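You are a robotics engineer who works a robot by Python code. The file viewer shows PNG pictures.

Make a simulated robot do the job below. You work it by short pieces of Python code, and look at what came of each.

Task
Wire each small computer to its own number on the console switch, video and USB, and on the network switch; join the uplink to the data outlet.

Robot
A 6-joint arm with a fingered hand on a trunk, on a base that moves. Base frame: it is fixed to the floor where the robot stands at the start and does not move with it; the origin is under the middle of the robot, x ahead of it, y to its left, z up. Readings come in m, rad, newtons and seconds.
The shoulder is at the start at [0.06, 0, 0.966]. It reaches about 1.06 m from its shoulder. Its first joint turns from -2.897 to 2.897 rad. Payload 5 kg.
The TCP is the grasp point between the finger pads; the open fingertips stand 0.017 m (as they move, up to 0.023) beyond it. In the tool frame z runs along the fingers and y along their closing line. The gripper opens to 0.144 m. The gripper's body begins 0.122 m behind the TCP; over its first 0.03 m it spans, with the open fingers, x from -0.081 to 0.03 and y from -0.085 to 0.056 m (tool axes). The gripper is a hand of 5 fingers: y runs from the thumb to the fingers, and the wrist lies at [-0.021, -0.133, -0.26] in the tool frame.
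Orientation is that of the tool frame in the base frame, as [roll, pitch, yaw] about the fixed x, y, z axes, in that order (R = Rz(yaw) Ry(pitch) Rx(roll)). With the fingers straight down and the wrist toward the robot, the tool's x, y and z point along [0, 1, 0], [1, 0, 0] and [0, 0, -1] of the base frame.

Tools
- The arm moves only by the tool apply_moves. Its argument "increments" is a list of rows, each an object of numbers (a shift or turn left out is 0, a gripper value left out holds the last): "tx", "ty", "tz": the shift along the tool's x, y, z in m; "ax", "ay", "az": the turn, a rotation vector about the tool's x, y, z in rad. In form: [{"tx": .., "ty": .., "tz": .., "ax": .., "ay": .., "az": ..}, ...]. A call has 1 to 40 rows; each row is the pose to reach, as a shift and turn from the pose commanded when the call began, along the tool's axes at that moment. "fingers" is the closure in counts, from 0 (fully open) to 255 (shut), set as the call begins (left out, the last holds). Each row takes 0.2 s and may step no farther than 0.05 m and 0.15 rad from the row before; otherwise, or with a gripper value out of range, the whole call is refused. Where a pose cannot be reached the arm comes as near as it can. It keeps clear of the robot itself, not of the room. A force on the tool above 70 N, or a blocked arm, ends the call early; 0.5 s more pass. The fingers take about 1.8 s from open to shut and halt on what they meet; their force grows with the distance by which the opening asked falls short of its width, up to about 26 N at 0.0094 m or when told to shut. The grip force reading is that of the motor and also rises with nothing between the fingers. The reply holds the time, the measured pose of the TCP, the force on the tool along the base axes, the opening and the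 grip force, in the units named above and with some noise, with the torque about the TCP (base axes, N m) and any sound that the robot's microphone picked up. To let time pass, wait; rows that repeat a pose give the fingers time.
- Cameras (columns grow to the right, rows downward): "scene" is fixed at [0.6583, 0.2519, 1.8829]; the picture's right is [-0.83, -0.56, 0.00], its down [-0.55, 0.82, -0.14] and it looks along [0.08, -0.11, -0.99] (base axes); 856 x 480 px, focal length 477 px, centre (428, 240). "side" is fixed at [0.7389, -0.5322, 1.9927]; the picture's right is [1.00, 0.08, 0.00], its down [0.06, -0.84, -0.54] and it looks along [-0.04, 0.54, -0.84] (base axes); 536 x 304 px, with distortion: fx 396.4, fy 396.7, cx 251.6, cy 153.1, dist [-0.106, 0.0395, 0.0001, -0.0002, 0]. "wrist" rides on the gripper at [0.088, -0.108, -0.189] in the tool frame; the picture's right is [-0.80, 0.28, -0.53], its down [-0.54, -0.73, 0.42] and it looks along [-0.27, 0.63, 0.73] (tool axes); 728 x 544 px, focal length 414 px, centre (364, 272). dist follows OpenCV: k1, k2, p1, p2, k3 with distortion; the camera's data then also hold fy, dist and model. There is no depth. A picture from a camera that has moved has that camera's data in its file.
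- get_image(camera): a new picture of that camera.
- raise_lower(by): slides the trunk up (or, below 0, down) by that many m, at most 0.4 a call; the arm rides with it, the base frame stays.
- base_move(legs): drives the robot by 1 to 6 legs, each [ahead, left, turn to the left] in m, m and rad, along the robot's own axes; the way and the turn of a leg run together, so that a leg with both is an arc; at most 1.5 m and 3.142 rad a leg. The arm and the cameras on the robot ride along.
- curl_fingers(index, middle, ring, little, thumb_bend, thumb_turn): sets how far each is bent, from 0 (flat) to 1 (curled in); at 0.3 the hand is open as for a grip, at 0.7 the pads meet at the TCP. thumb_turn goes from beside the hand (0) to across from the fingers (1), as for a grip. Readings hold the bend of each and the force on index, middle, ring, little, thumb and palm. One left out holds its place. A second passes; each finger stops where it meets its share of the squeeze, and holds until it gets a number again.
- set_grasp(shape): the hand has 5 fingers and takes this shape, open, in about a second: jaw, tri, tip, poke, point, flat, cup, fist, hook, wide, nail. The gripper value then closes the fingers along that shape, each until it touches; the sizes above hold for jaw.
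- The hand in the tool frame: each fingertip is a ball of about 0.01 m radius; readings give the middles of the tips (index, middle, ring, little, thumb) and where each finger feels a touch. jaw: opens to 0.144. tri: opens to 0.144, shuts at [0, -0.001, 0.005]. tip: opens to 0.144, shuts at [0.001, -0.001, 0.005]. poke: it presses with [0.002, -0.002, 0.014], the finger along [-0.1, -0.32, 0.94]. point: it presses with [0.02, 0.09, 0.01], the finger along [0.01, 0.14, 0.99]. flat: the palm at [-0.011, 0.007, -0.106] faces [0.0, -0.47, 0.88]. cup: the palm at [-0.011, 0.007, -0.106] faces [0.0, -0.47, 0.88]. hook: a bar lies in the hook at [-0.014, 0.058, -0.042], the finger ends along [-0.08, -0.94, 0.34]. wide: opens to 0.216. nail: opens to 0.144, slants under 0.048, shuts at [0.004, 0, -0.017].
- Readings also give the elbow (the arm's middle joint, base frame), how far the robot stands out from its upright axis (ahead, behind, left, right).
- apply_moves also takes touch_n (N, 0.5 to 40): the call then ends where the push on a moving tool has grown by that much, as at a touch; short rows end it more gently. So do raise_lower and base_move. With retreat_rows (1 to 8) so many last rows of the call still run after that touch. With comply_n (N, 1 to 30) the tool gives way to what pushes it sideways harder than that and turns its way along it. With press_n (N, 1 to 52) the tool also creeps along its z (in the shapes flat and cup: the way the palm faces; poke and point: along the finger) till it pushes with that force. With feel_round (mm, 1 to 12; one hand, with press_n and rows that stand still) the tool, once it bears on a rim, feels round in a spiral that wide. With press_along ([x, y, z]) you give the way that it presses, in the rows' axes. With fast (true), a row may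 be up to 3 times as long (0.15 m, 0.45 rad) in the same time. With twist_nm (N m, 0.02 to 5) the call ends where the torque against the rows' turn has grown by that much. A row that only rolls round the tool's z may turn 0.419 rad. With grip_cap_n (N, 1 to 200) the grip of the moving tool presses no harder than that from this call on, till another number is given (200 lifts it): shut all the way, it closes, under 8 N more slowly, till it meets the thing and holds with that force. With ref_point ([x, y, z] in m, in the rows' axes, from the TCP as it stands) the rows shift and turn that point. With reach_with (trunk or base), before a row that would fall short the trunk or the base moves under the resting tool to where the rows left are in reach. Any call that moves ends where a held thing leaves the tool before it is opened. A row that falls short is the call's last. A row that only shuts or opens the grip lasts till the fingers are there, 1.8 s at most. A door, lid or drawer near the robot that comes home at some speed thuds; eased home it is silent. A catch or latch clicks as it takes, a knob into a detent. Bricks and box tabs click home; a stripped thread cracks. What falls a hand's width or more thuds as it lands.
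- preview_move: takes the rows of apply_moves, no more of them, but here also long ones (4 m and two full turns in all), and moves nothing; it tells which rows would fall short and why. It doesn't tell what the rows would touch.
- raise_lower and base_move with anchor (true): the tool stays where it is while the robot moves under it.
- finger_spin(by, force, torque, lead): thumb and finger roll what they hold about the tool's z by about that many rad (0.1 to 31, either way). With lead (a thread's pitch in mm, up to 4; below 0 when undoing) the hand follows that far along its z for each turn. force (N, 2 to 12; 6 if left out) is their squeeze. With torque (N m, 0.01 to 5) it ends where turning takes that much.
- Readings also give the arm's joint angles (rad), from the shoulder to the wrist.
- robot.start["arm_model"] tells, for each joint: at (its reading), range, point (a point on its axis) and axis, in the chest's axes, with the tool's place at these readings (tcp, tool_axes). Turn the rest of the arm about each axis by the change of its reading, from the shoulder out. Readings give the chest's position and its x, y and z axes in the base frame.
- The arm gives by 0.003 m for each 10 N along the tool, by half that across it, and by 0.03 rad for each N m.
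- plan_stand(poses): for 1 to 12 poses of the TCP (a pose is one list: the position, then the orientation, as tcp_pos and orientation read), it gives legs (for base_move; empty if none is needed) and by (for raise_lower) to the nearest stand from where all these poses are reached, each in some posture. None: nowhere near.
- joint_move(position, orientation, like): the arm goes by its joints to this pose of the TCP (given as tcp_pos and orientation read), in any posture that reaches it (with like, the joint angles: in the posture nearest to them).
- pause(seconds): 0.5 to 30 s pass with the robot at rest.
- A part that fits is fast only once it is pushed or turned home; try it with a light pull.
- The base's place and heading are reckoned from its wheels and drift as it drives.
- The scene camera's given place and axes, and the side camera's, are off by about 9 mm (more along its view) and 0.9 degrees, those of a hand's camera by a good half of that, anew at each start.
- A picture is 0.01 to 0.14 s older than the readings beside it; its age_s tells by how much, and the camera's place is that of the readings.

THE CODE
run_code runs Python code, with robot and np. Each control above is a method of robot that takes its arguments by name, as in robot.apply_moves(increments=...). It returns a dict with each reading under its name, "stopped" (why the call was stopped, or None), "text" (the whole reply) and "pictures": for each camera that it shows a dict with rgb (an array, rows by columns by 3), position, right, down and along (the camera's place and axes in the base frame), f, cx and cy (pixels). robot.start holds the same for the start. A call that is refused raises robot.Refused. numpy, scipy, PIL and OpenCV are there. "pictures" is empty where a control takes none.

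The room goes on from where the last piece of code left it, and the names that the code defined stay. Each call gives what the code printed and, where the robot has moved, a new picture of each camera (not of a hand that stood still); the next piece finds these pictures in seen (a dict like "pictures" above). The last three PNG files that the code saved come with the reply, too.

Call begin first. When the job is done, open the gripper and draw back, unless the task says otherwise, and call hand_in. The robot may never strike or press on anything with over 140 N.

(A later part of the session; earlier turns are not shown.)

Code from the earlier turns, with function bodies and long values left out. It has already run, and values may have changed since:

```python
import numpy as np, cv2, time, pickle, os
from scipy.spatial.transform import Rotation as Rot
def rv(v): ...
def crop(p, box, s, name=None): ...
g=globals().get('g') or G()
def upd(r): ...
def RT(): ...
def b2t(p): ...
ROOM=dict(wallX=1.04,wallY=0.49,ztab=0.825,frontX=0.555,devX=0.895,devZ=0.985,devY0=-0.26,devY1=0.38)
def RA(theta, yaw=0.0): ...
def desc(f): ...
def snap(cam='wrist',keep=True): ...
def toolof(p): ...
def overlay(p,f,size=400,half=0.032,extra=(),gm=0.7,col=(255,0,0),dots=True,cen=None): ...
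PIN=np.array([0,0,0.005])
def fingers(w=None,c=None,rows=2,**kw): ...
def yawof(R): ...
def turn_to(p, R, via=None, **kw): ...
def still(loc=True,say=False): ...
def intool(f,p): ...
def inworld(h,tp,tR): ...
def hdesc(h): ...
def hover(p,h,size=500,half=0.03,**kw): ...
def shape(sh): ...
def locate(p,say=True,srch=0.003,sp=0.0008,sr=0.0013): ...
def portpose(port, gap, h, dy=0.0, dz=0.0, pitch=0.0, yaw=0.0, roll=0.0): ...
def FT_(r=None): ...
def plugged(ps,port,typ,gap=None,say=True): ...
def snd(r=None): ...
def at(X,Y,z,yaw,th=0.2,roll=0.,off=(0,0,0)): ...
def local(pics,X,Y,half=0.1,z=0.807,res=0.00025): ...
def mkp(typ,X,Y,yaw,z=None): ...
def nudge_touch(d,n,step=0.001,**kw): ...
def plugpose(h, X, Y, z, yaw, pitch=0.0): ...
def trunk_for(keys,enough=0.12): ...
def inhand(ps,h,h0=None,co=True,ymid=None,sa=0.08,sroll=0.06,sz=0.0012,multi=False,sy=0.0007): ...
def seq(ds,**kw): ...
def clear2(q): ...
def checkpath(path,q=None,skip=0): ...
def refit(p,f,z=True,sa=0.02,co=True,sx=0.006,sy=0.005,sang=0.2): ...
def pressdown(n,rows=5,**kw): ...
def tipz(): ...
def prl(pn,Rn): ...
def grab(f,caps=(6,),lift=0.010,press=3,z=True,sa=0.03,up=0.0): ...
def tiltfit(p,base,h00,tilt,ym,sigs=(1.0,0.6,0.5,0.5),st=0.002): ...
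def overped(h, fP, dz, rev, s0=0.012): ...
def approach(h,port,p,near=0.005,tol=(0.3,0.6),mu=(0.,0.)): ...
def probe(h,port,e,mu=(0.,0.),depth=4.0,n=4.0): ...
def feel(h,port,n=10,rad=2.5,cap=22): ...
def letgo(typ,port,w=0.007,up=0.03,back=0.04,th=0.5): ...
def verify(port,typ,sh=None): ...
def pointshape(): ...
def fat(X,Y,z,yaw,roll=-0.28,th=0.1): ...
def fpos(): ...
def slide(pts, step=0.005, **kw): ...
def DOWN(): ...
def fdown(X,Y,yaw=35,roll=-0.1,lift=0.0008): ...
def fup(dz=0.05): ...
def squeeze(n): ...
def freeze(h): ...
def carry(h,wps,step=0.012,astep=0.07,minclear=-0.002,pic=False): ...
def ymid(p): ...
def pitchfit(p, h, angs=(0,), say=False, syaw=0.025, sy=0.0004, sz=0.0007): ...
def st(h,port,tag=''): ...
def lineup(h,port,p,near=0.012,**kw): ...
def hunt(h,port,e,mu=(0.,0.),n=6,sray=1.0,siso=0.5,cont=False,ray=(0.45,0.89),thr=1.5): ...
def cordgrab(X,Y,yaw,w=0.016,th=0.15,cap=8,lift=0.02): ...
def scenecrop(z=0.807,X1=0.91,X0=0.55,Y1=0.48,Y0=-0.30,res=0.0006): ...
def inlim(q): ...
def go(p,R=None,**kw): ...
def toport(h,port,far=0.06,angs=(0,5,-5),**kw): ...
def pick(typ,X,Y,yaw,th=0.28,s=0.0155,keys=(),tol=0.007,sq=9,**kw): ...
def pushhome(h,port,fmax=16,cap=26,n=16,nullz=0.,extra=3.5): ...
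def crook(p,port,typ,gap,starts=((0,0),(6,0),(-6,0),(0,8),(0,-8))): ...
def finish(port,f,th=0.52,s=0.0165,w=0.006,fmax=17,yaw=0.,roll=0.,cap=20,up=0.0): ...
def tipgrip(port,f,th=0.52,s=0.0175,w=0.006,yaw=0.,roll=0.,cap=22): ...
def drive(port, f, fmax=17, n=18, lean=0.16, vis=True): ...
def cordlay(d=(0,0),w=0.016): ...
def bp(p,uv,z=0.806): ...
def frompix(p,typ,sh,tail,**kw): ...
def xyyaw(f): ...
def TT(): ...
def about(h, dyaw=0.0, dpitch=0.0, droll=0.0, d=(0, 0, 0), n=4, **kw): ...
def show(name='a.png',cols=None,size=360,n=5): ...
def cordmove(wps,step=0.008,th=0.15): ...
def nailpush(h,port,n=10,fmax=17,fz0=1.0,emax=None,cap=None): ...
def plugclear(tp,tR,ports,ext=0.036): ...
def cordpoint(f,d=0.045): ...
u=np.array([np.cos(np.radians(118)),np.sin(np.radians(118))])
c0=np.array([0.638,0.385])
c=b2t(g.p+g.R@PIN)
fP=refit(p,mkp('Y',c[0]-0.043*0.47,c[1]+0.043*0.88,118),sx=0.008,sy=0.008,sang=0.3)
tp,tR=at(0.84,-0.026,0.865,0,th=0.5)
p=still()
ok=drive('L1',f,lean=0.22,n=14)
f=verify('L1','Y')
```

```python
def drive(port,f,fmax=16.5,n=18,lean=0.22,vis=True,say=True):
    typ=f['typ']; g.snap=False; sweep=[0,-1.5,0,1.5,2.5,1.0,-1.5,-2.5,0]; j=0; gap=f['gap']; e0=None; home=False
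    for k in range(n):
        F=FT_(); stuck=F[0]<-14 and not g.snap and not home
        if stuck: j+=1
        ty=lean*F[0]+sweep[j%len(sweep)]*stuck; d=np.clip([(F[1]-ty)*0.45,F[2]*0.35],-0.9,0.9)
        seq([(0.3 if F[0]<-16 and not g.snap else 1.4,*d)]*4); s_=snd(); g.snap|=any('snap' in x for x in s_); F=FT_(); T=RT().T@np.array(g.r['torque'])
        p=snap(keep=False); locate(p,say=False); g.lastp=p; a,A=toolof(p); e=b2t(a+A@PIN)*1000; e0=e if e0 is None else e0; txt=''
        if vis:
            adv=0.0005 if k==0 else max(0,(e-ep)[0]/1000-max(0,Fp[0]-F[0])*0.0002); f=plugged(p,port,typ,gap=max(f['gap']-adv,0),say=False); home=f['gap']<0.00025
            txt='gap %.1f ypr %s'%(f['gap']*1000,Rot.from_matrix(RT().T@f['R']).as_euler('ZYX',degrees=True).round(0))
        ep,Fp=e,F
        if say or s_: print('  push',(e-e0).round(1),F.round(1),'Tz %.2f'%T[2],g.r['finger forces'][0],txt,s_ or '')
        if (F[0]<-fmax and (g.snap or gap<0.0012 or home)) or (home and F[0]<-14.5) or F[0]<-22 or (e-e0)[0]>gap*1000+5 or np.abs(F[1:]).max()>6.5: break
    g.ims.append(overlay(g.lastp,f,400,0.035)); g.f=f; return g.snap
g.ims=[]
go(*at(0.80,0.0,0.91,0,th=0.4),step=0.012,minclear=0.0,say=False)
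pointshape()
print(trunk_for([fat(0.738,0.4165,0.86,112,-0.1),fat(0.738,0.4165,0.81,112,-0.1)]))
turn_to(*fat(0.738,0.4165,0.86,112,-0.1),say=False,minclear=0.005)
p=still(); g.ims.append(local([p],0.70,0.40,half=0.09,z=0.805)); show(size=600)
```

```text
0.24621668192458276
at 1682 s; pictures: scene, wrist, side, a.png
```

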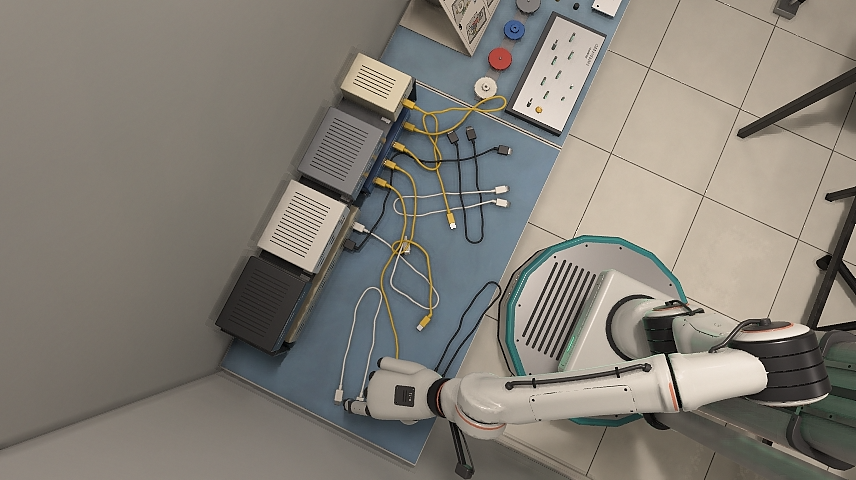

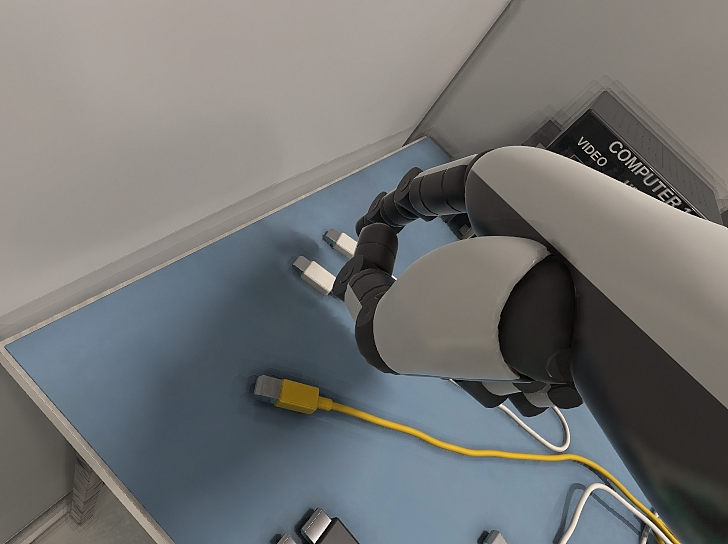

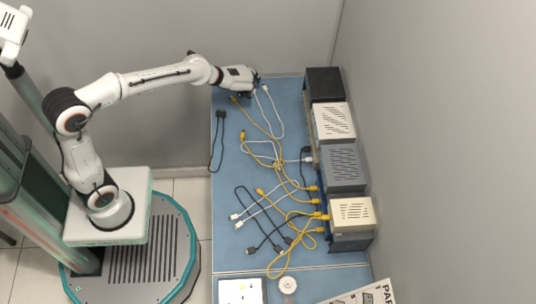

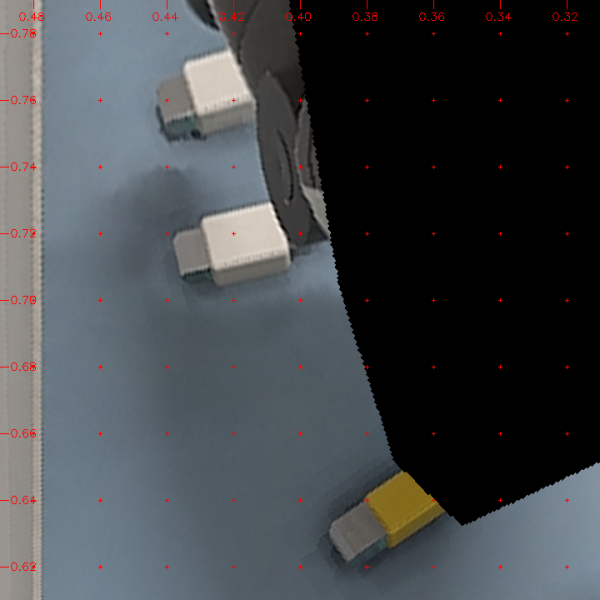

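```python
g.ims=[]
fdown(0.7395,0.4145,112); slide([(0.712,0.4075)],step=0.003); print(FT_().round(1)); slide([(0.716,0.4085)],step=0.003); fup(0.055)
shape('nail'); fingers(0.024,grip_cap_n=200)
turn_to(*at(0.69,0.385,0.85,110,0.15),say=False,minclear=0.005); p=still()
f=refit(p,mkp('W',0.692,0.421,108),sx=0.008,sy=0.008,sang=0.35); print(desc(f)); g.ims.append(overlay(p,f,500,0.05)); show()
```

```text
finger down [0.7377 0.4151 0.8105] [-0.4 -0.4  2.6]
[-0.1 -0.2  1.8]
W pos [0.6868 0.4169 0.8047] yaw/pitch/roll [113.7   0.    0. ] n 1 rms 0.13 sd [0.18 0.12 0.28]
at 1699 s; pictures: scene, wrist, side, a.png
```

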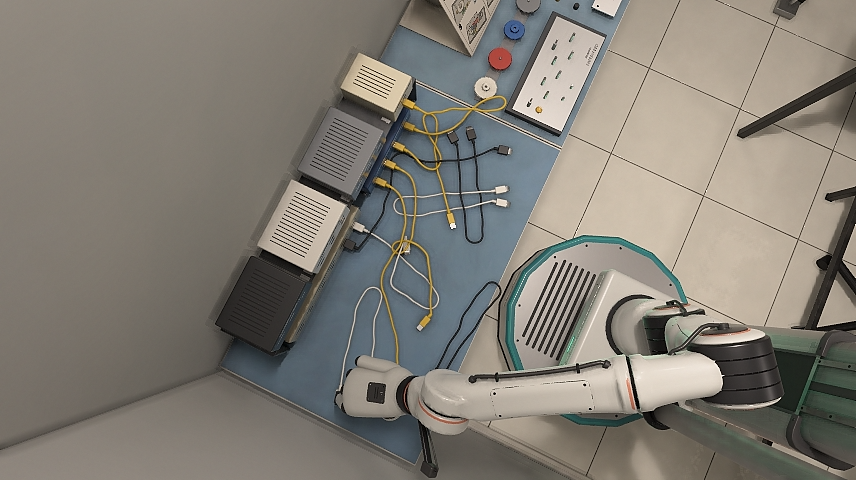

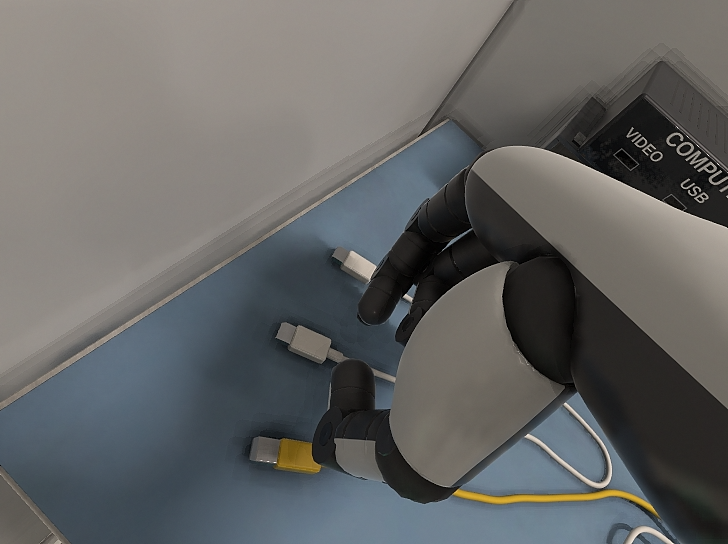

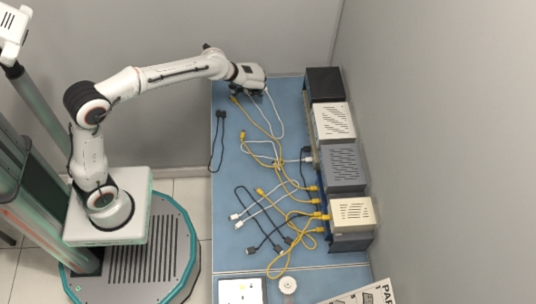

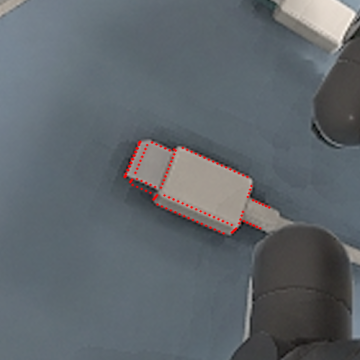

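```python
g.ims=[]; fW=f
go(g.p+[0,0,0.03],minclear=0,say=False); pointshape()
c=b2t(fP['pos']-fP['R'][:,0]*0.014); n_=np.array([np.cos(np.radians(30)),np.sin(np.radians(30))])
a=c[:2]+n_*0.023; print(a)
fdown(a[0],a[1],112); slide([tuple(a-n_*0.007+np.array([-0.019,-0.004]))],step=0.003,touch_n=4); print(FT_().round(1)); slide([tuple(fpos()[:2]+n_*0.004)],step=0.003); fup(0.055)
shape('nail'); fingers(0.024,grip_cap_n=200)
turn_to(*at(0.668,0.375,0.85,114,0.15),say=False,minclear=0.005); p=still()
fP=refit(p,mkp('Y',0.614,0.371,128),sx=0.008,sy=0.008,sang=0.35); print(desc(fP)); g.ims.append(overlay(p,fP,500,0.05))
fW=refit(p,fW); print(desc(fW)); g.ims.append(overlay(p,fW,500,0.05)); show()
```

```text
[0.6609 0.377 ]
finger down [0.661  0.3767 0.8106] [-0.8 -0.2  3.1]
[1.3 0.  1.9]
Y pos [0.6135 0.364  0.8058] yaw/pitch/roll [131.9   0.3   0.3] n 1 rms 0.17 sd [0.12 0.08 0.27]
W pos [0.6861 0.4166 0.8047] yaw/pitch/roll [113.8  -0.1  -0.1] n 1 rms 0.14 sd [0.21 0.15 0.29]
at 1720 s; pictures: scene, wrist, side, a.png
```

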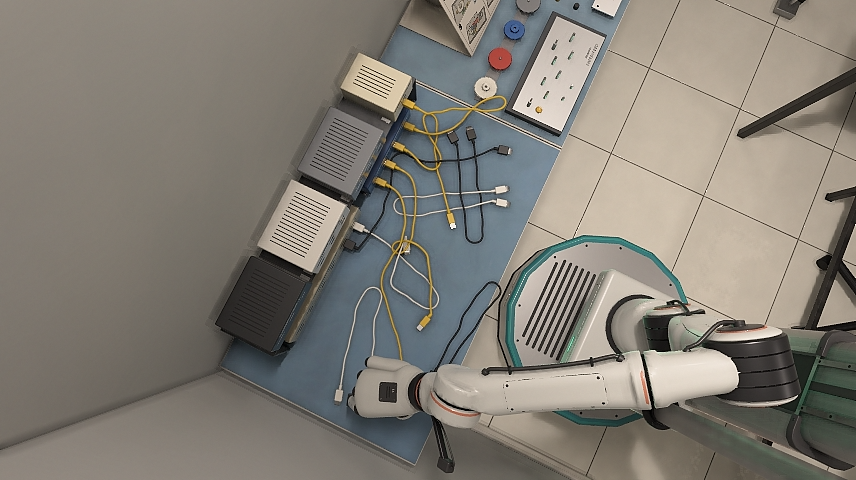

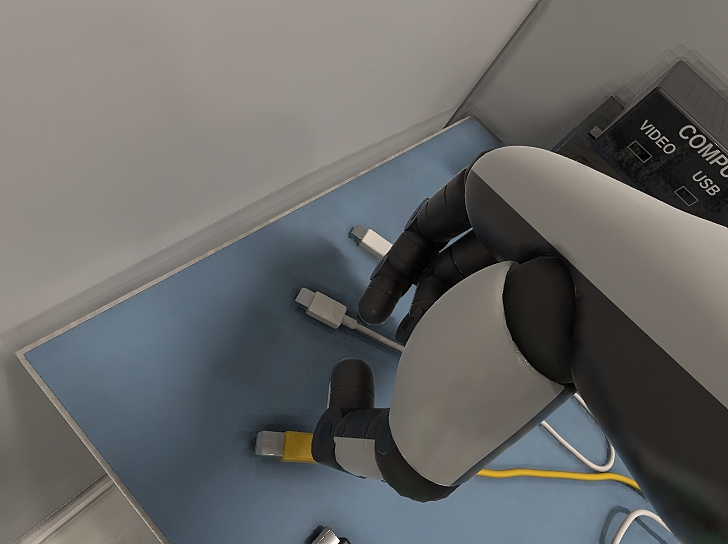

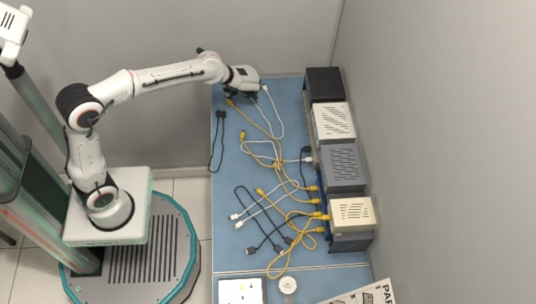

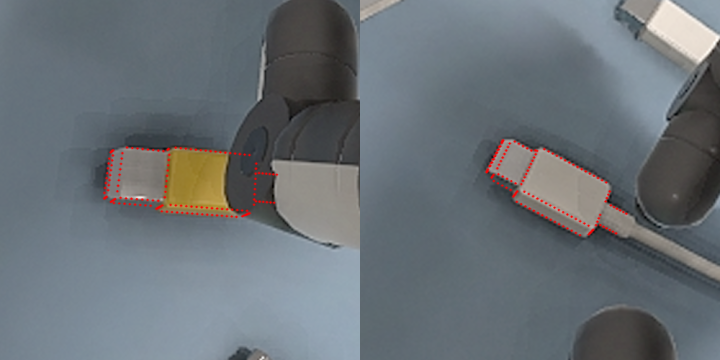

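```python
g.ims=[]
h=pick('W',*xyyaw(fW),th=0.15,s=0.0135,sq=0,keys=[at(0.623,0.353,0.83,132,0.15)])
X,Y,yw=xyyaw(fP); X0_,Y0_,yw0=xyyaw(fW)
ZP=ROOM['ztab']+0.0096+0.00365
h=carry(h,[(X0_,Y0_,ZP+0.012,yw0),(X,Y,ZP+0.010,yw)],step=0.006,astep=0.04)
p=still(); h=pitchfit(p,h); print(hdesc(h)); g.ims.append(hover(p,h)); g.ims.append(overlay(p,fP,500,0.04))
show(n=6,size=320)
```

```text
trunk 0.4
hover W pos [0.6867 0.4163 0.8048] yaw/pitch/roll [113.4   0.3  -0. ] n 1 rms 0.14 sd [0.21 0.13 0.28] moved 0.0007 0.01 edge 64 loc None w 0.025
down t 1728.4 ballz [ 9.9 11.8] touch-tip [None, [-5.9, 7.5, 11.8]] ff 0.0 3.1 F [-0.4  0.5  2.7] w 0.025 [0.0, 0.0, 0.1, 0.0, 3.1, 0.0]
height fix -0.0020
open  W tilt 8.9 yaw 0.0 roll 0.4 pinch(mm) [-13.3  -0.7   6.5] tip [24.4 -0.8 -7.1] rms 0.12 sd [0.2  0.1  0.28 0.95 0.88 0.57]
shut  W tilt 7.5 yaw -3.4 roll -0.7 pinch(mm) [-12.6  -0.8   6.5] tip [23.9 -2.  -7.7] rms 0.15 sd [0.19 0.28 0.39 1.46 1.16 0.74] 
 t 1731.0 ballz [ 9.7 10.7] touch-tip [[-2.1, -5.9, 4.5], [-2.0, 9.8, 5.1]] ff 9.1 9.1 F [ 0.6 -1.   3.2] w 0.0105
held  W tilt 7.0 yaw -3.2 roll -1.5 pinch(mm) [-12.7  -0.7   7.3] tip [23.9 -1.7 -7.1] rms 0.13 sd [0.24 0.38 0.58 1.56 1.16 0.7 ] ff 7.6 7.6 w 0.0099
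t 1732.7 ballz [19.4 21. ] touch-tip [[-2.3, -6.7, 4.7], [-0.3, 8.7, 5.6]] ff 7.6 7.6 F [-0.  -0.1 -0.3] w 0.0099
  (np.float64(0.6861156088823896), np.float64(0.41660055287228864), 0.8263500000000001, np.float64(113.79356526732047)) t 1733.8 ballz [32.5 34.8] touch-tip [[-2.4, -8.0, 4.5], [-0.9, 7.7, 5.1]] ff 7.6 7.4 F [-0.5  0.1  0.1] w 0.0099
  (np.float64(0.6134653679067061), np.float64(0.3639985659378367), 0.8243500000000001, np.float64(131.86737027087474)) t 1737.0 ballz [32.1 34.5] touch-tip [[-2.0, -8.0, 4.6], [-1.3, 7.7, 5.2]] ff 7.6 7.4 F [ 0.3  0.2 -0.1] w 0.0099
W tilt 7.5 yaw -3.0 roll -1.8 pinch(mm) [-12.9  -0.9   7.3] tip [24.1 -1.8 -6.9] rms 0.15 sd [0.23 0.33 0.53 1.54 1.43 0.8 ]
at 1738 s; pictures: scene, wrist, side, a.png
```

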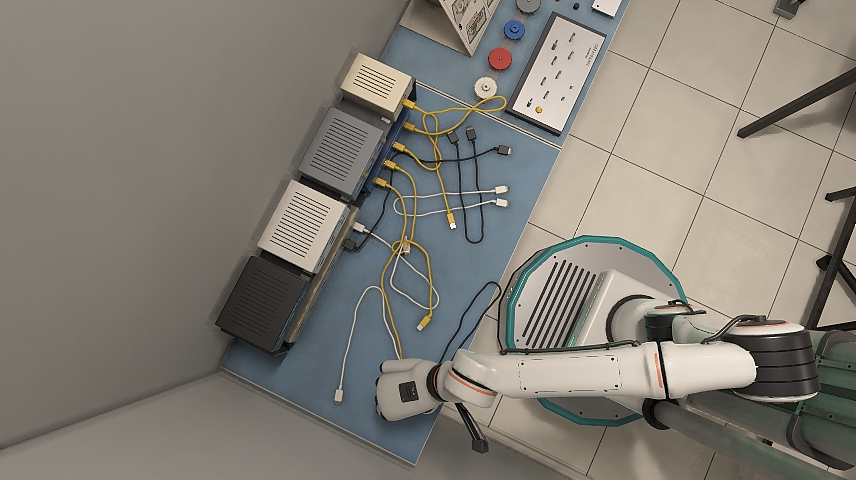

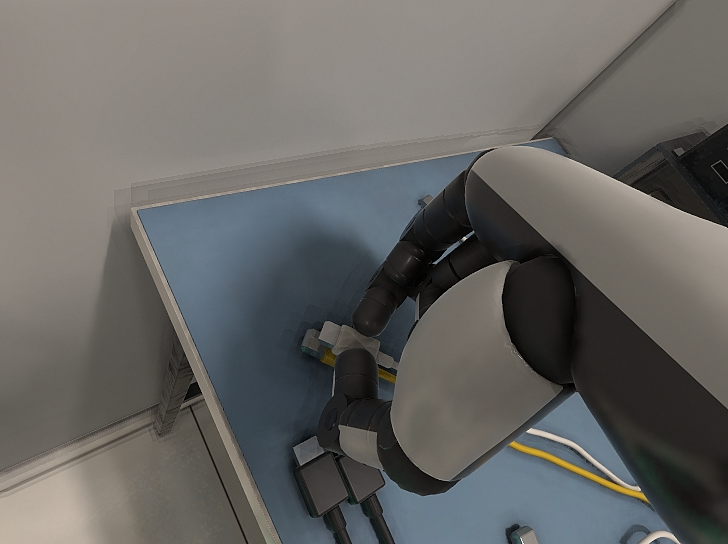

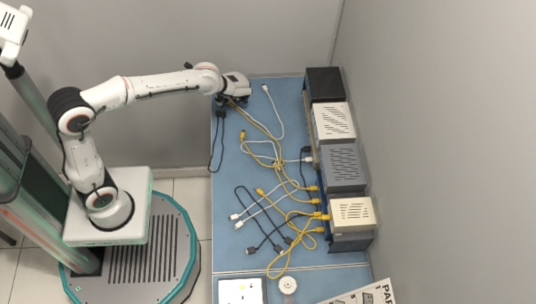

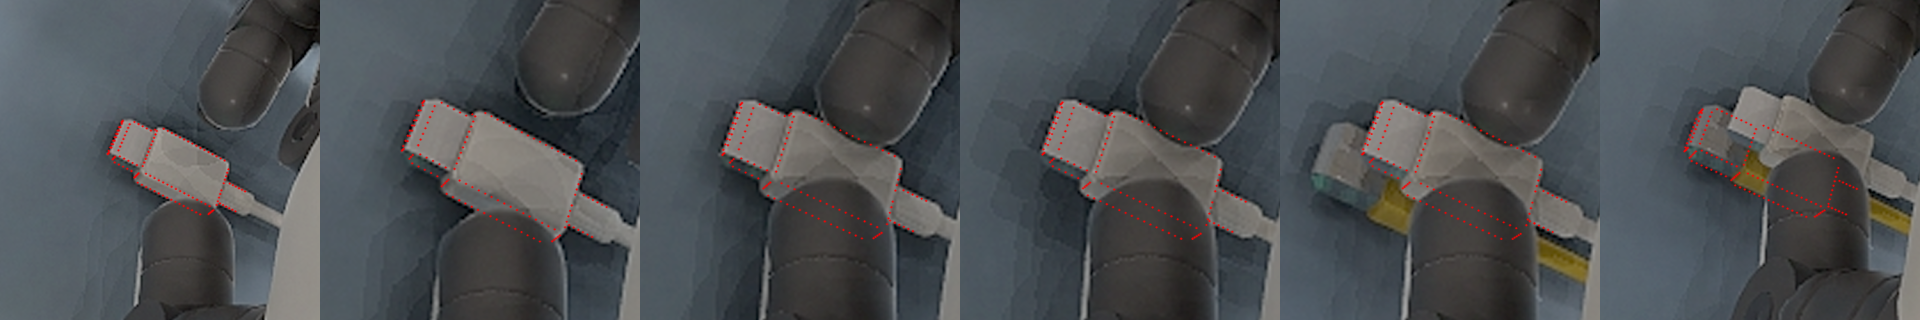

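```python
def onped(p,f,z=None):
    return refit(p,f,z=ZP,sa=0.05,sx=0.004,sy=0.004,sang=0.2)
def relped(f,fP):
    d=fP['R'].T@(f['pos']-fP['pos'])*1000; return 'on rest: along %.1f side %.1f up %.1f dyaw %.1f'%(*d,np.degrees((yawof(f['R'])-yawof(fP['R'])+np.pi)%(2*np.pi)-np.pi))
def placeped(h,fP,p,back=0.0005,w=0.022):
    fw=inworld(h,*toolof(p)); print('before',relped(fw,fP))
    d=fP['pos']-fP['R'][:,0]*back-fw['pos']; d[2]=ZP+0.004-fw['pos'][2]
    go(g.p+d,step=0.003,minclear=-0.02,say=False); nudge_touch([0,0,-0.008],1.8); print('set',tipz())
    p=snap(keep=False); fw=inworld(h,*toolof(p)); print('set   ',relped(fw,fP))
    fingers(0.0135,rows=3,grip_cap_n=200); fingers(w,rows=3); p=still(); fw['pos'][2]=ZP
    f=onped(p,fw); print('open  ',relped(f,fP),desc(f)); g.ims.append(overlay(p,f,500,0.035)); return f
g.ims=[]
f=placeped(h,fP,p)
upd(robot.pause(seconds=2)); p=still(); f=onped(p,f); print('later ',relped(f,fP),desc(f)); g.ims.append(overlay(p,f,500,0.035,dots=False))
show(size=450)
```

```text
before on rest: along 0.1 side 0.8 up 20.0 dyaw -0.5
set t 1740.0 ballz [20.8 23.2] touch-tip [[-1.9, -6.8, 5.4], [-1.7, 8.2, 4.8]] ff 8.0 8.0 F [ 0.  -0.5  1. ] w 0.0099
set    on rest: along -0.9 side 0.6 up 8.9 dyaw -0.5
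open   on rest: along -0.7 side 1.4 up 8.6 dyaw 2.2 W pos [0.6129 0.3626 0.8144] yaw/pitch/roll [134.1   1.8   0.7] n 1 rms 0.15 sd [0.2  0.11 0.28]
later  on rest: along -0.8 side 1.4 up 8.6 dyaw 2.4 W pos [0.6129 0.3625 0.8144] yaw/pitch/roll [134.3   1.3   0.7] n 1 rms 0.15 sd [0.2  0.11 0.28]
at 1745 s; pictures: scene, wrist, side, a.png
```

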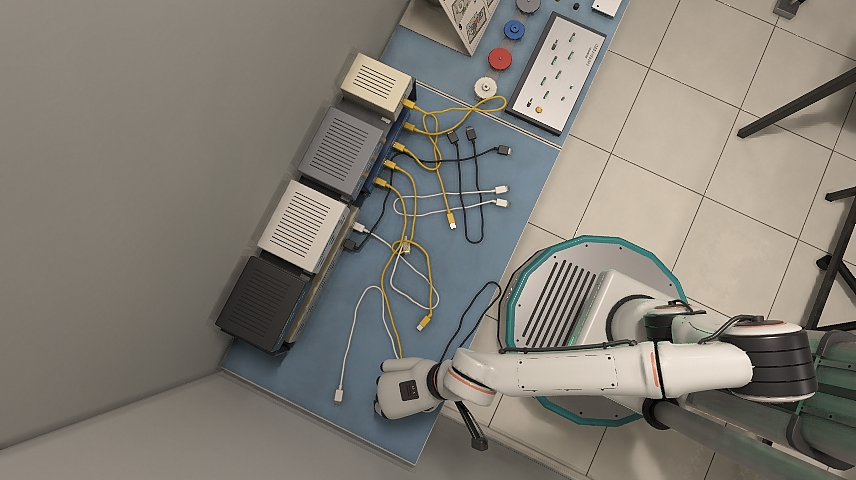

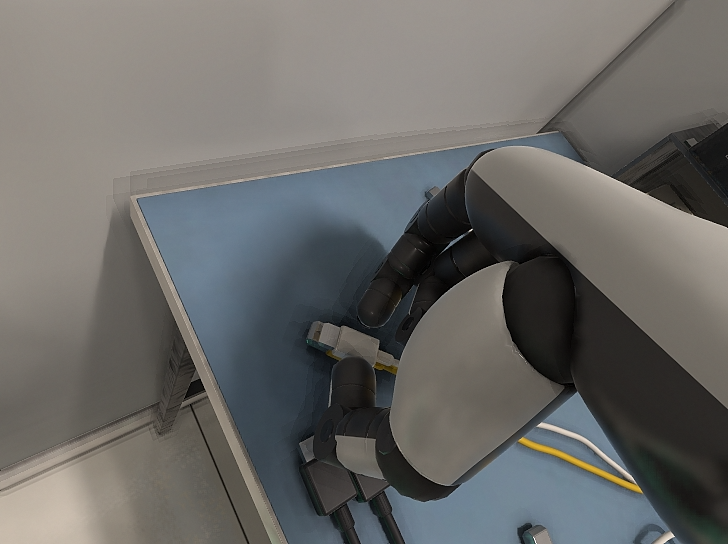

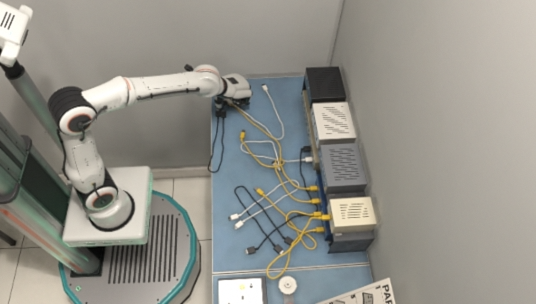

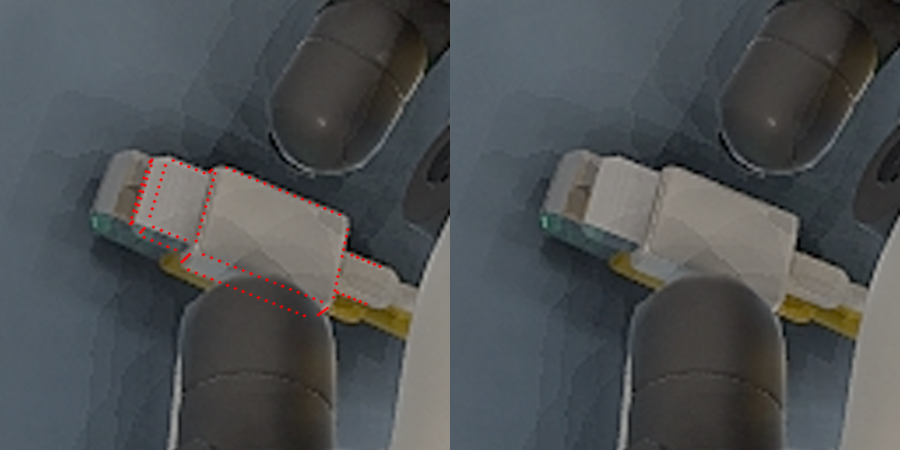

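```python
def tipmid(p): return (p['tips'][0]+p['tips'][4])/2+[0,0.0004,0]
def tippick(f,th=0.45,s=0.016,w=0.007,dz=0.0003,keys=(),zc=None,dyaw=0.):
    zc=zc or ZP
    if g.shape!='tip':
        go(g.p+[0,0,0.012],step=0.004,minclear=-0.03,say=False,hold=0); go(g.p+[0,0,0.04],step=0.01,minclear=-0.03,say=False); shape('tip')
    fingers(f['D'][1]+w,grip_cap_n=200)
    def pose(f,d=0.):
        R=RA(th,yawof(f['R'])+dyaw); c=f['pos']-f['R'][:,0]*s; c[2]=zc+dz+d; return c-R@tipmid(dict(tips=np.array(g.r['fingertips']))),R
    tp,tR=pose(f,0.022); off=-0.006*tR[:,1]
    turn_to(tp+off+[0,0,0.02],tR,say=False,minclear=0.005); go(tp+off,tR,minclear=0.0,step=0.008,say=False)
    p=still(); f2=refit(p,f,z=zc,sa=0.05,sx=0.004,sy=0.004); print('hover',desc(f2),'moved %.4f %.2f'%f2['moved']); g.ims.append(overlay(p,f2,400,0.035))
    assert f2['moved'][0]<0.004 and f2['moved'][1]<0.15
    f=f2; a,A=toolof(p); tp,tR=pose(f); dp=tp-a; R1=g.R@(A.T@tR); P0=g.p.copy()
    go(P0+dp*[1,1,0]+[0,0,-0.006],R1,minclear=-0.02,step=0.005,say=False,hold=0); go(P0+dp,R1,minclear=-0.02,step=0.003,say=False,touch_n=2.5)
    for it in range(3):
        p=still(); f=refit(p,f,z=zc,sa=0.05,co=False); a,A=toolof(p); c=f['pos']-f['R'][:,0]*s; c[2]=zc+dz; e=a+A@tipmid(p)-c
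        print('  pinch err',(f['R'].T@e*1000).round(1),tipz())
        if np.abs(f['R'].T@e/[0.0015,0.0006,0.0007]).max()<1 or it==2: break
        seq([tuple(RT().T@(-e)*900)]*3)
    h0=intool(f,p); h0.pop('h0',None); print('open ',hdesc(h0)); g.ims.append(hover(p,h0))
    fingers(c=255,rows=6,grip_cap_n=4); g.cap=4; print('  shut',tipz())
    go(g.p+[0,0,0.007],step=0.002,minclear=-0.03,say=False); print('  up  ',tipz())
    fingers(c=255,rows=3,grip_cap_n=12); g.cap=12; squeeze(12)
    p=still(); h=inhand(p,h0,h0); print('held ',hdesc(h),tipz()); g.ims.append(hover(p,h)); g.lastp=p
    return freeze(h)
g.ims=[]
h=tippick(f)
show(size=450)
```

```text
hover W pos [0.6131 0.3629 0.8144] yaw/pitch/roll [135.   -0.2  -1.1] n 1 rms 0.21 sd [0.18 0.2  0.29] moved 0.0004 0.04
  pinch err [0.1 1.1 0.7] t 1756.9 ballz [14.1 15.5] touch-tip [None, [-8.5, -1.8, 14.4]] ff 0.0 0.5 F [-0.3  0.2  0.5] w 0.0241
  pinch err [0.4 0.3 0.6] t 1758.1 ballz [13.8 15. ] touch-tip [None, [-9.4, -3.5, 11.0]] ff 0.1 2.5 F [0.  0.3 2.5] w 0.0241
open  W tilt 25.7 yaw 0.2 roll -0.2 pinch(mm) [-16.5   0.5  -0.1] tip [23.1  0.6 16. ] rms 0.15 sd [0.13 0.18 0.29 1.24 1.36 0.86]
  shut t 1759.9 ballz [12.1 12.5] touch-tip [[-0.4, -7.1, -0.2], [-2.7, 5.0, 5.0]] ff 4.6 8.0 F [-0.4 -0.8  3.2] w 0.0075
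  up   t 1761.0 ballz [18.1 19.5] touch-tip [[0.4, -7.8, 0.6], [0.5, 10.3, -0.2]] ff 3.2 3.3 F [-0.4  0.1  0.5] w 0.0118
cap 25.5 t 1762.4 ballz [17.5 19.2] touch-tip [[-0.8, -6.9, -1.0], [1.0, 7.7, 0.3]] ff 11.2 11.1 F [ 0.2 -0.  -0.2] w 0.0102
held  W tilt 24.5 yaw -3.7 roll 0.6 pinch(mm) [-16.6   0.9  -1.1] tip [23.8 -0.8 14.7] rms 0.14 sd [0.27 0.37 0.57 1.69 2.14 1.15] t 1762.9 ballz [17.4 19.1] touch-tip [[0.1, -7.0, -0.2], [0.9, 7.7, 0.3]] ff 11.1 11.1 F [-0.  -0.2 -0.6] w 0.0102
at 1763 s; pictures: scene, wrist, side, a.png
```

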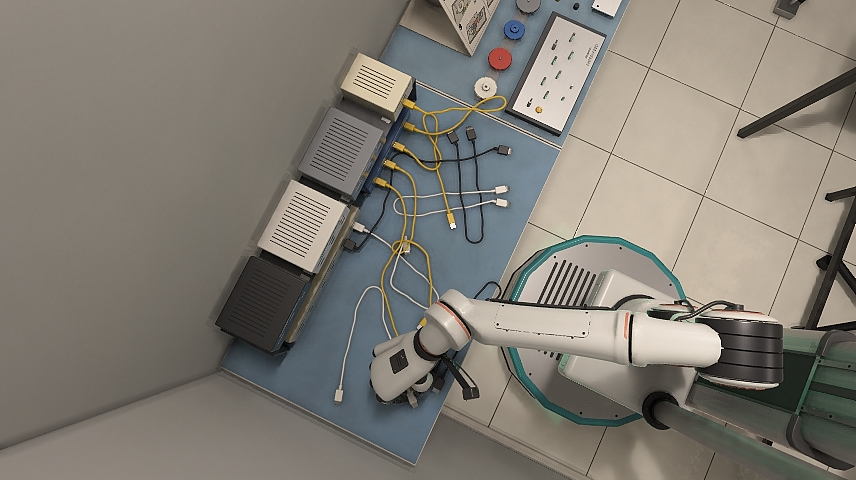

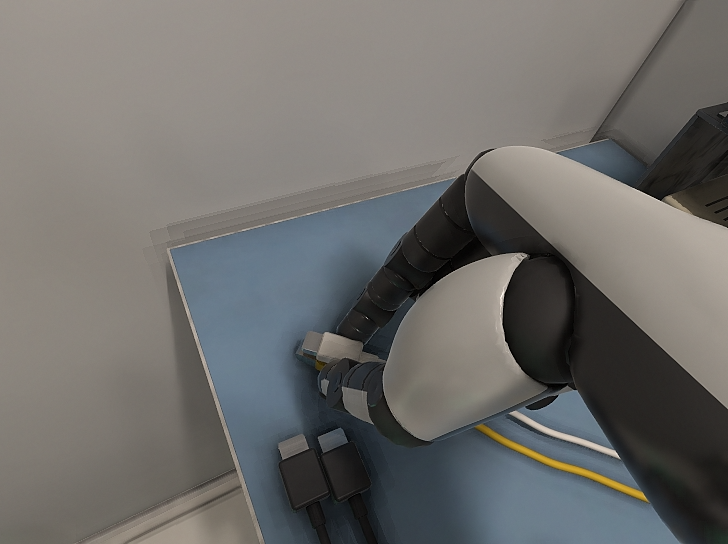

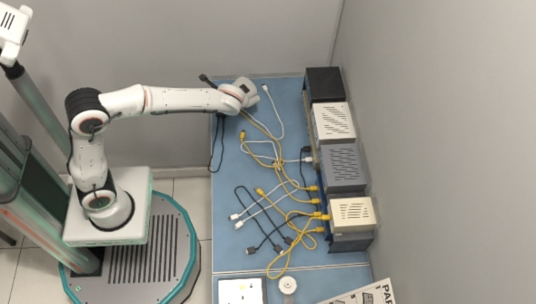

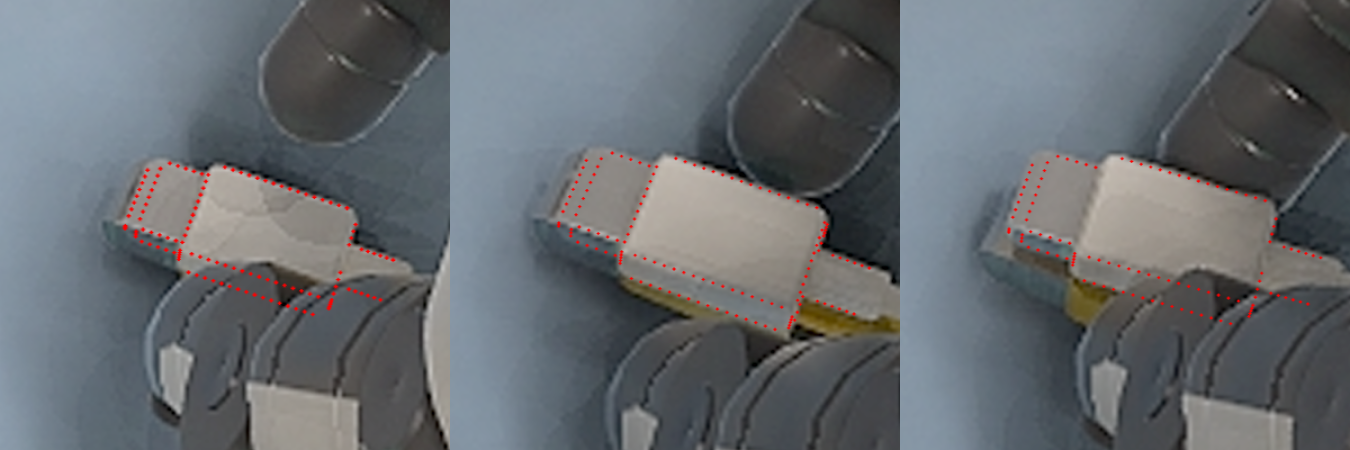

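```python
g.ims=[]
print(trunk_for([plugpose(h,0.66,0.30,0.88,90),plugpose(h,0.76,0.17,0.88,0),portpose('U2',-0.009,h)]))
h=carry(h,[(0.62,0.355,0.86,128),(0.655,0.28,0.89,80),(0.70,0.19,0.895,30),(0.77,0.17,0.88,0)])
assert not g.lost
h=toport(h,'U2',far=0.05)
show(size=450)
```

```text
0.28321914576395807
  (0.62, 0.355, 0.86, 128) t 1764.2 ballz [59.3 60.1] touch-tip [[-0.6, -7.7, 0.9], [0.3, 7.9, 0.0]] ff 15.6 15.5 F [ 0.4  0.1 -0.5] w 0.0096
  (0.655, 0.28, 0.89, 80) t 1767.2 ballz [88.3 90. ] touch-tip [[0.2, -7.1, -0.2], [-0.6, 9.7, 0.1]] ff 19.2 19.1 F [ 1.1  0.3 -0.4] w 0.0095
  (0.7, 0.19, 0.895, 30) t 1770.5 ballz [91.5 92.5] touch-tip [[1.0, -8.1, 0.9], [-0.2, 8.3, 0.5]] ff 11.0 11.0 F [ 0.3  0.1 -0.7] w 0.0088
GRIP CHANGED
Traceback (most recent call last):
  File "code201", line 4, in <module>
    assert not g.lost
           ^^^^^^^^^^
AssertionError
at 1770 s; pictures: scene, wrist, side
```

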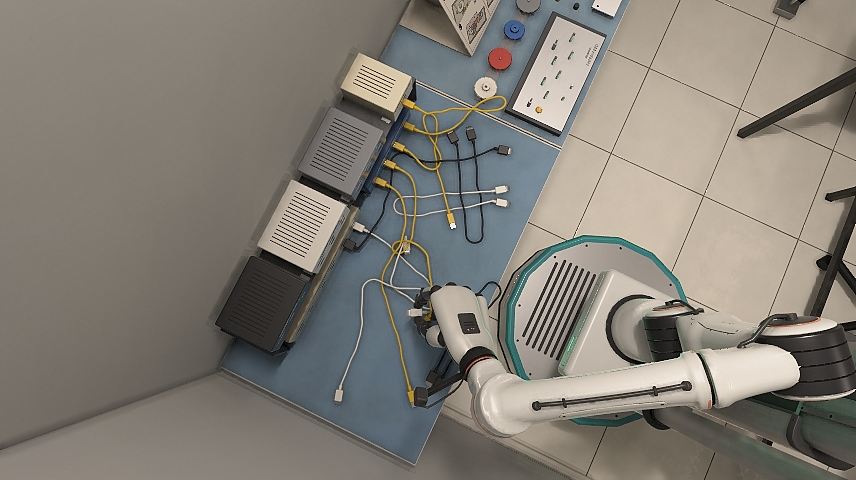

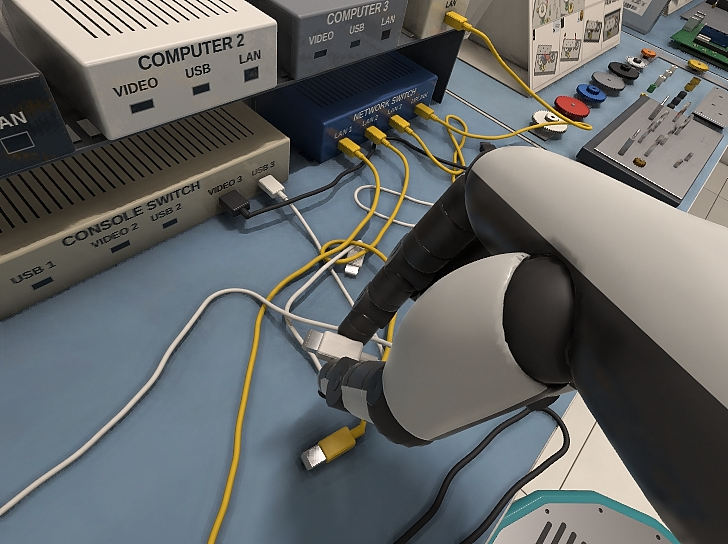

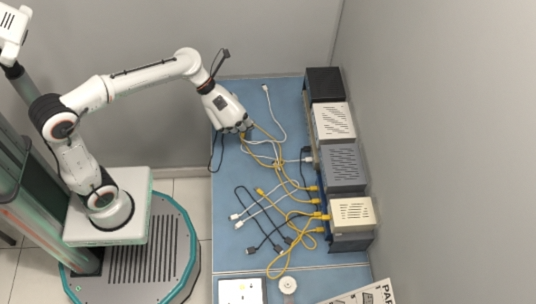

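```python
g.ims=[]
p=still(); h1=pitchfit(p,h,(0,6,-6),sz=0.001); print(hdesc(h1)); g.ims.append(hover(p,h1))
assert Rot.from_matrix(h1['R'].T@h['R']).magnitude()<0.12
h=h1
h=carry(h,[(0.77,0.17,0.88,0)])
assert not g.lost
h=toport(h,'U2',far=0.05)
show(size=450)
```

```text
W tilt 20.4 yaw -3.1 roll 4.1 pinch(mm) [-17.    0.5  -1.9] tip [25.1 -0.8 12.4] rms 0.31 sd [0.23 0.29 0.47 1.01 1.49 0.86]
  (0.77, 0.17, 0.88, 0) t 1773.0 ballz [77.8 78.8] touch-tip [[0.7, -7.6, -0.3], [0.1, 7.0, 0.0]] ff 24.2 24.2 F [-0.2 -0.4  1.1] w 0.0097
  far  W tilt 21.1 yaw -2.7 roll 4.0 pinch(mm) [-17.    0.7  -1.6] tip [25.  -0.4 13. ] rms 0.30 sd [0 [-49.1  -2.2  -0.7] [-0.2  0.3 -0.1] (16, 0.55, array([-0.5,  0. , -0.2,  0.6,  0.3,  1. ]))
at 1777 s; pictures: scene, wrist, side, a.png
```

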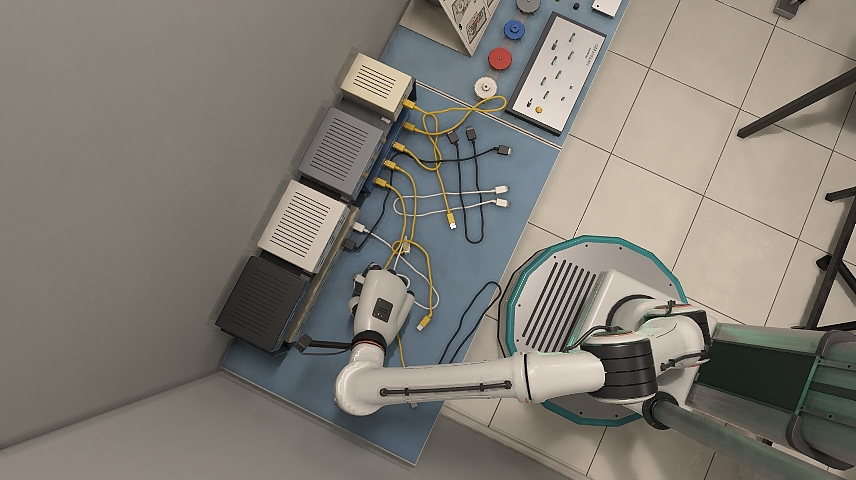

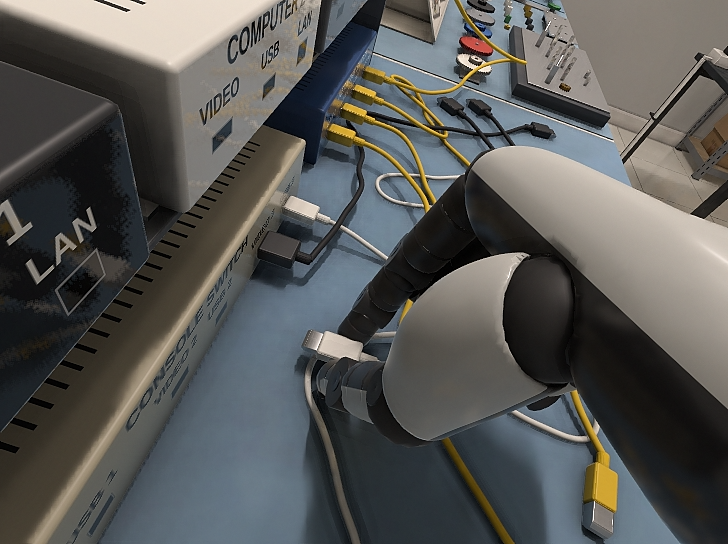

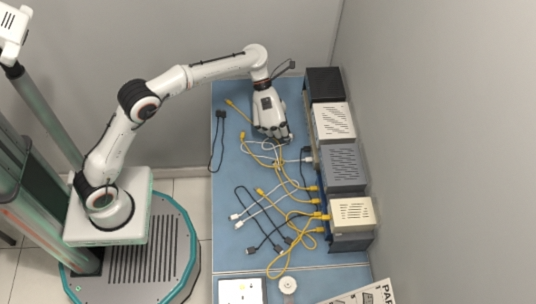

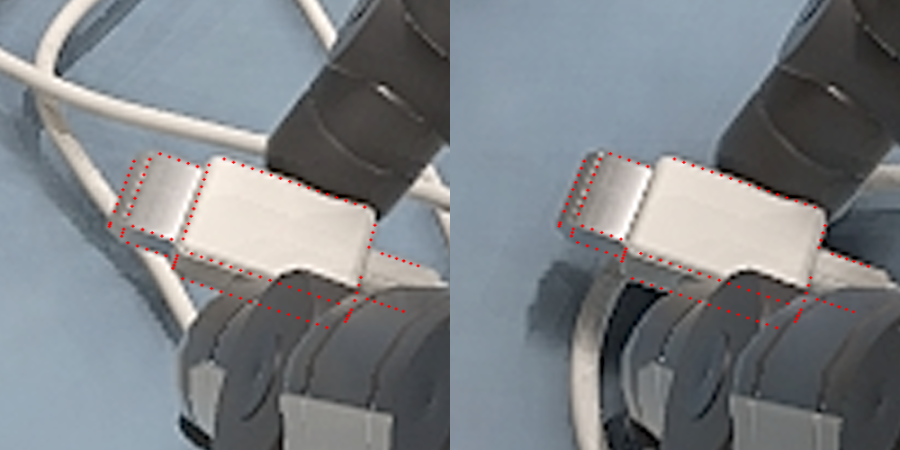

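```python
def hmix(h,w=0.5):
    # between the fit at pick-up and the newest one, but with the newest one's tip in the same line of sight
    h0=h['h0']; R=h['R']@rv(w*Rot.from_matrix(h['R'].T@h0['R']).as_rotvec()); tip=h['pos']+h['R'][:,0]*h['D'][3]; tip0=h0['pos']+h0['R'][:,0]*h['D'][3]
    v=tip-g.tc; v/=np.linalg.norm(v); t=tip+v*w*((tip0-tip)@v); o=dict(h); o['R']=R; o['pos']=t-R[:,0]*h['D'][3]; return o
g.ims=[]
print(g.r['fingertips'][0],g.r['fingertips'][4])
h=lineup(hmix(h),'U2',g.lastp,near=0.014); print(tipz())
hm=hmix(h); print(hdesc(hm)[:90])
e=approach(hm,'U2',g.lastp,near=0.005); print(tipz())
ok,e=hunt(hm,'U2',e,n=4); print(ok,tipz(),TT())
g.ims.append(hover(g.lastp,hm,half=0.04)); show(size=450)
```

```text
[0.0007, 0.0155, 0.0054] [0.0003, -0.0159, 0.0034]
  line W tilt 19.6 yaw -2.9 roll 4.2 pinch(mm) [-17.    0.1  -1.9] tip [25.2 -1.1 12. ] rms 0.38 sd [0 [-14.4   2.4   2.8] [-0.1 -3.3  1.7] (23, 1.05, array([-1.2,  0.3, -0.2,  1. , -1.3,  0.2]))
t 1779.4 ballz [19.3 19.3] touch-tip [[0.4, -7.8, 0.7], [0.2, 9.9, 1.5]] ff 10.5 10.7 F [-0.1 -0.  -0. ] w 0.0086
W tilt 22.0 yaw -3.4 roll 2.4 pinch(mm) [-16.9   1.   -1.8] tip [24.8 -0.5 13.2] rms 0.38 
  near [-5.5 -0.8 -0.4] [-0.4  0.2  0. ] (13, 0.24, array([-0.2, -0.9, -0.3,  0.1, -0.1, -0.2]))
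  near [-4.6  0.1  0.4] [-0.3  0.2  0. ] (13, 0.3, array([-0.1, -0.6, -0.4, -0.4, -0.2,  0.3]))
t 1782.2 ballz [18.1 18.2] touch-tip [[-0.4, -6.9, 0.8], [-0.5, 7.6, 0.7]] ff 11.5 11.6 F [-0.   0.4 -0.1] w 0.0092
  try (-0.0,-0.0) stop [ 1.8 -0.2 -1.3] F [-0.5 -0.1  0.5] Ty 0.00 ff 12.8 w 0.0081 
True t 1785.8 ballz [15.8 14.9] touch-tip [[-0.1, -7.3, 0.9], [0.5, 8.5, 0.5]] ff 12.8 12.4 F [-0.5 -0.1  0.5] w 0.0081 [-0.03   0.004  0.01 ]
at 1786 s; pictures: scene, wrist, side, a.png
```

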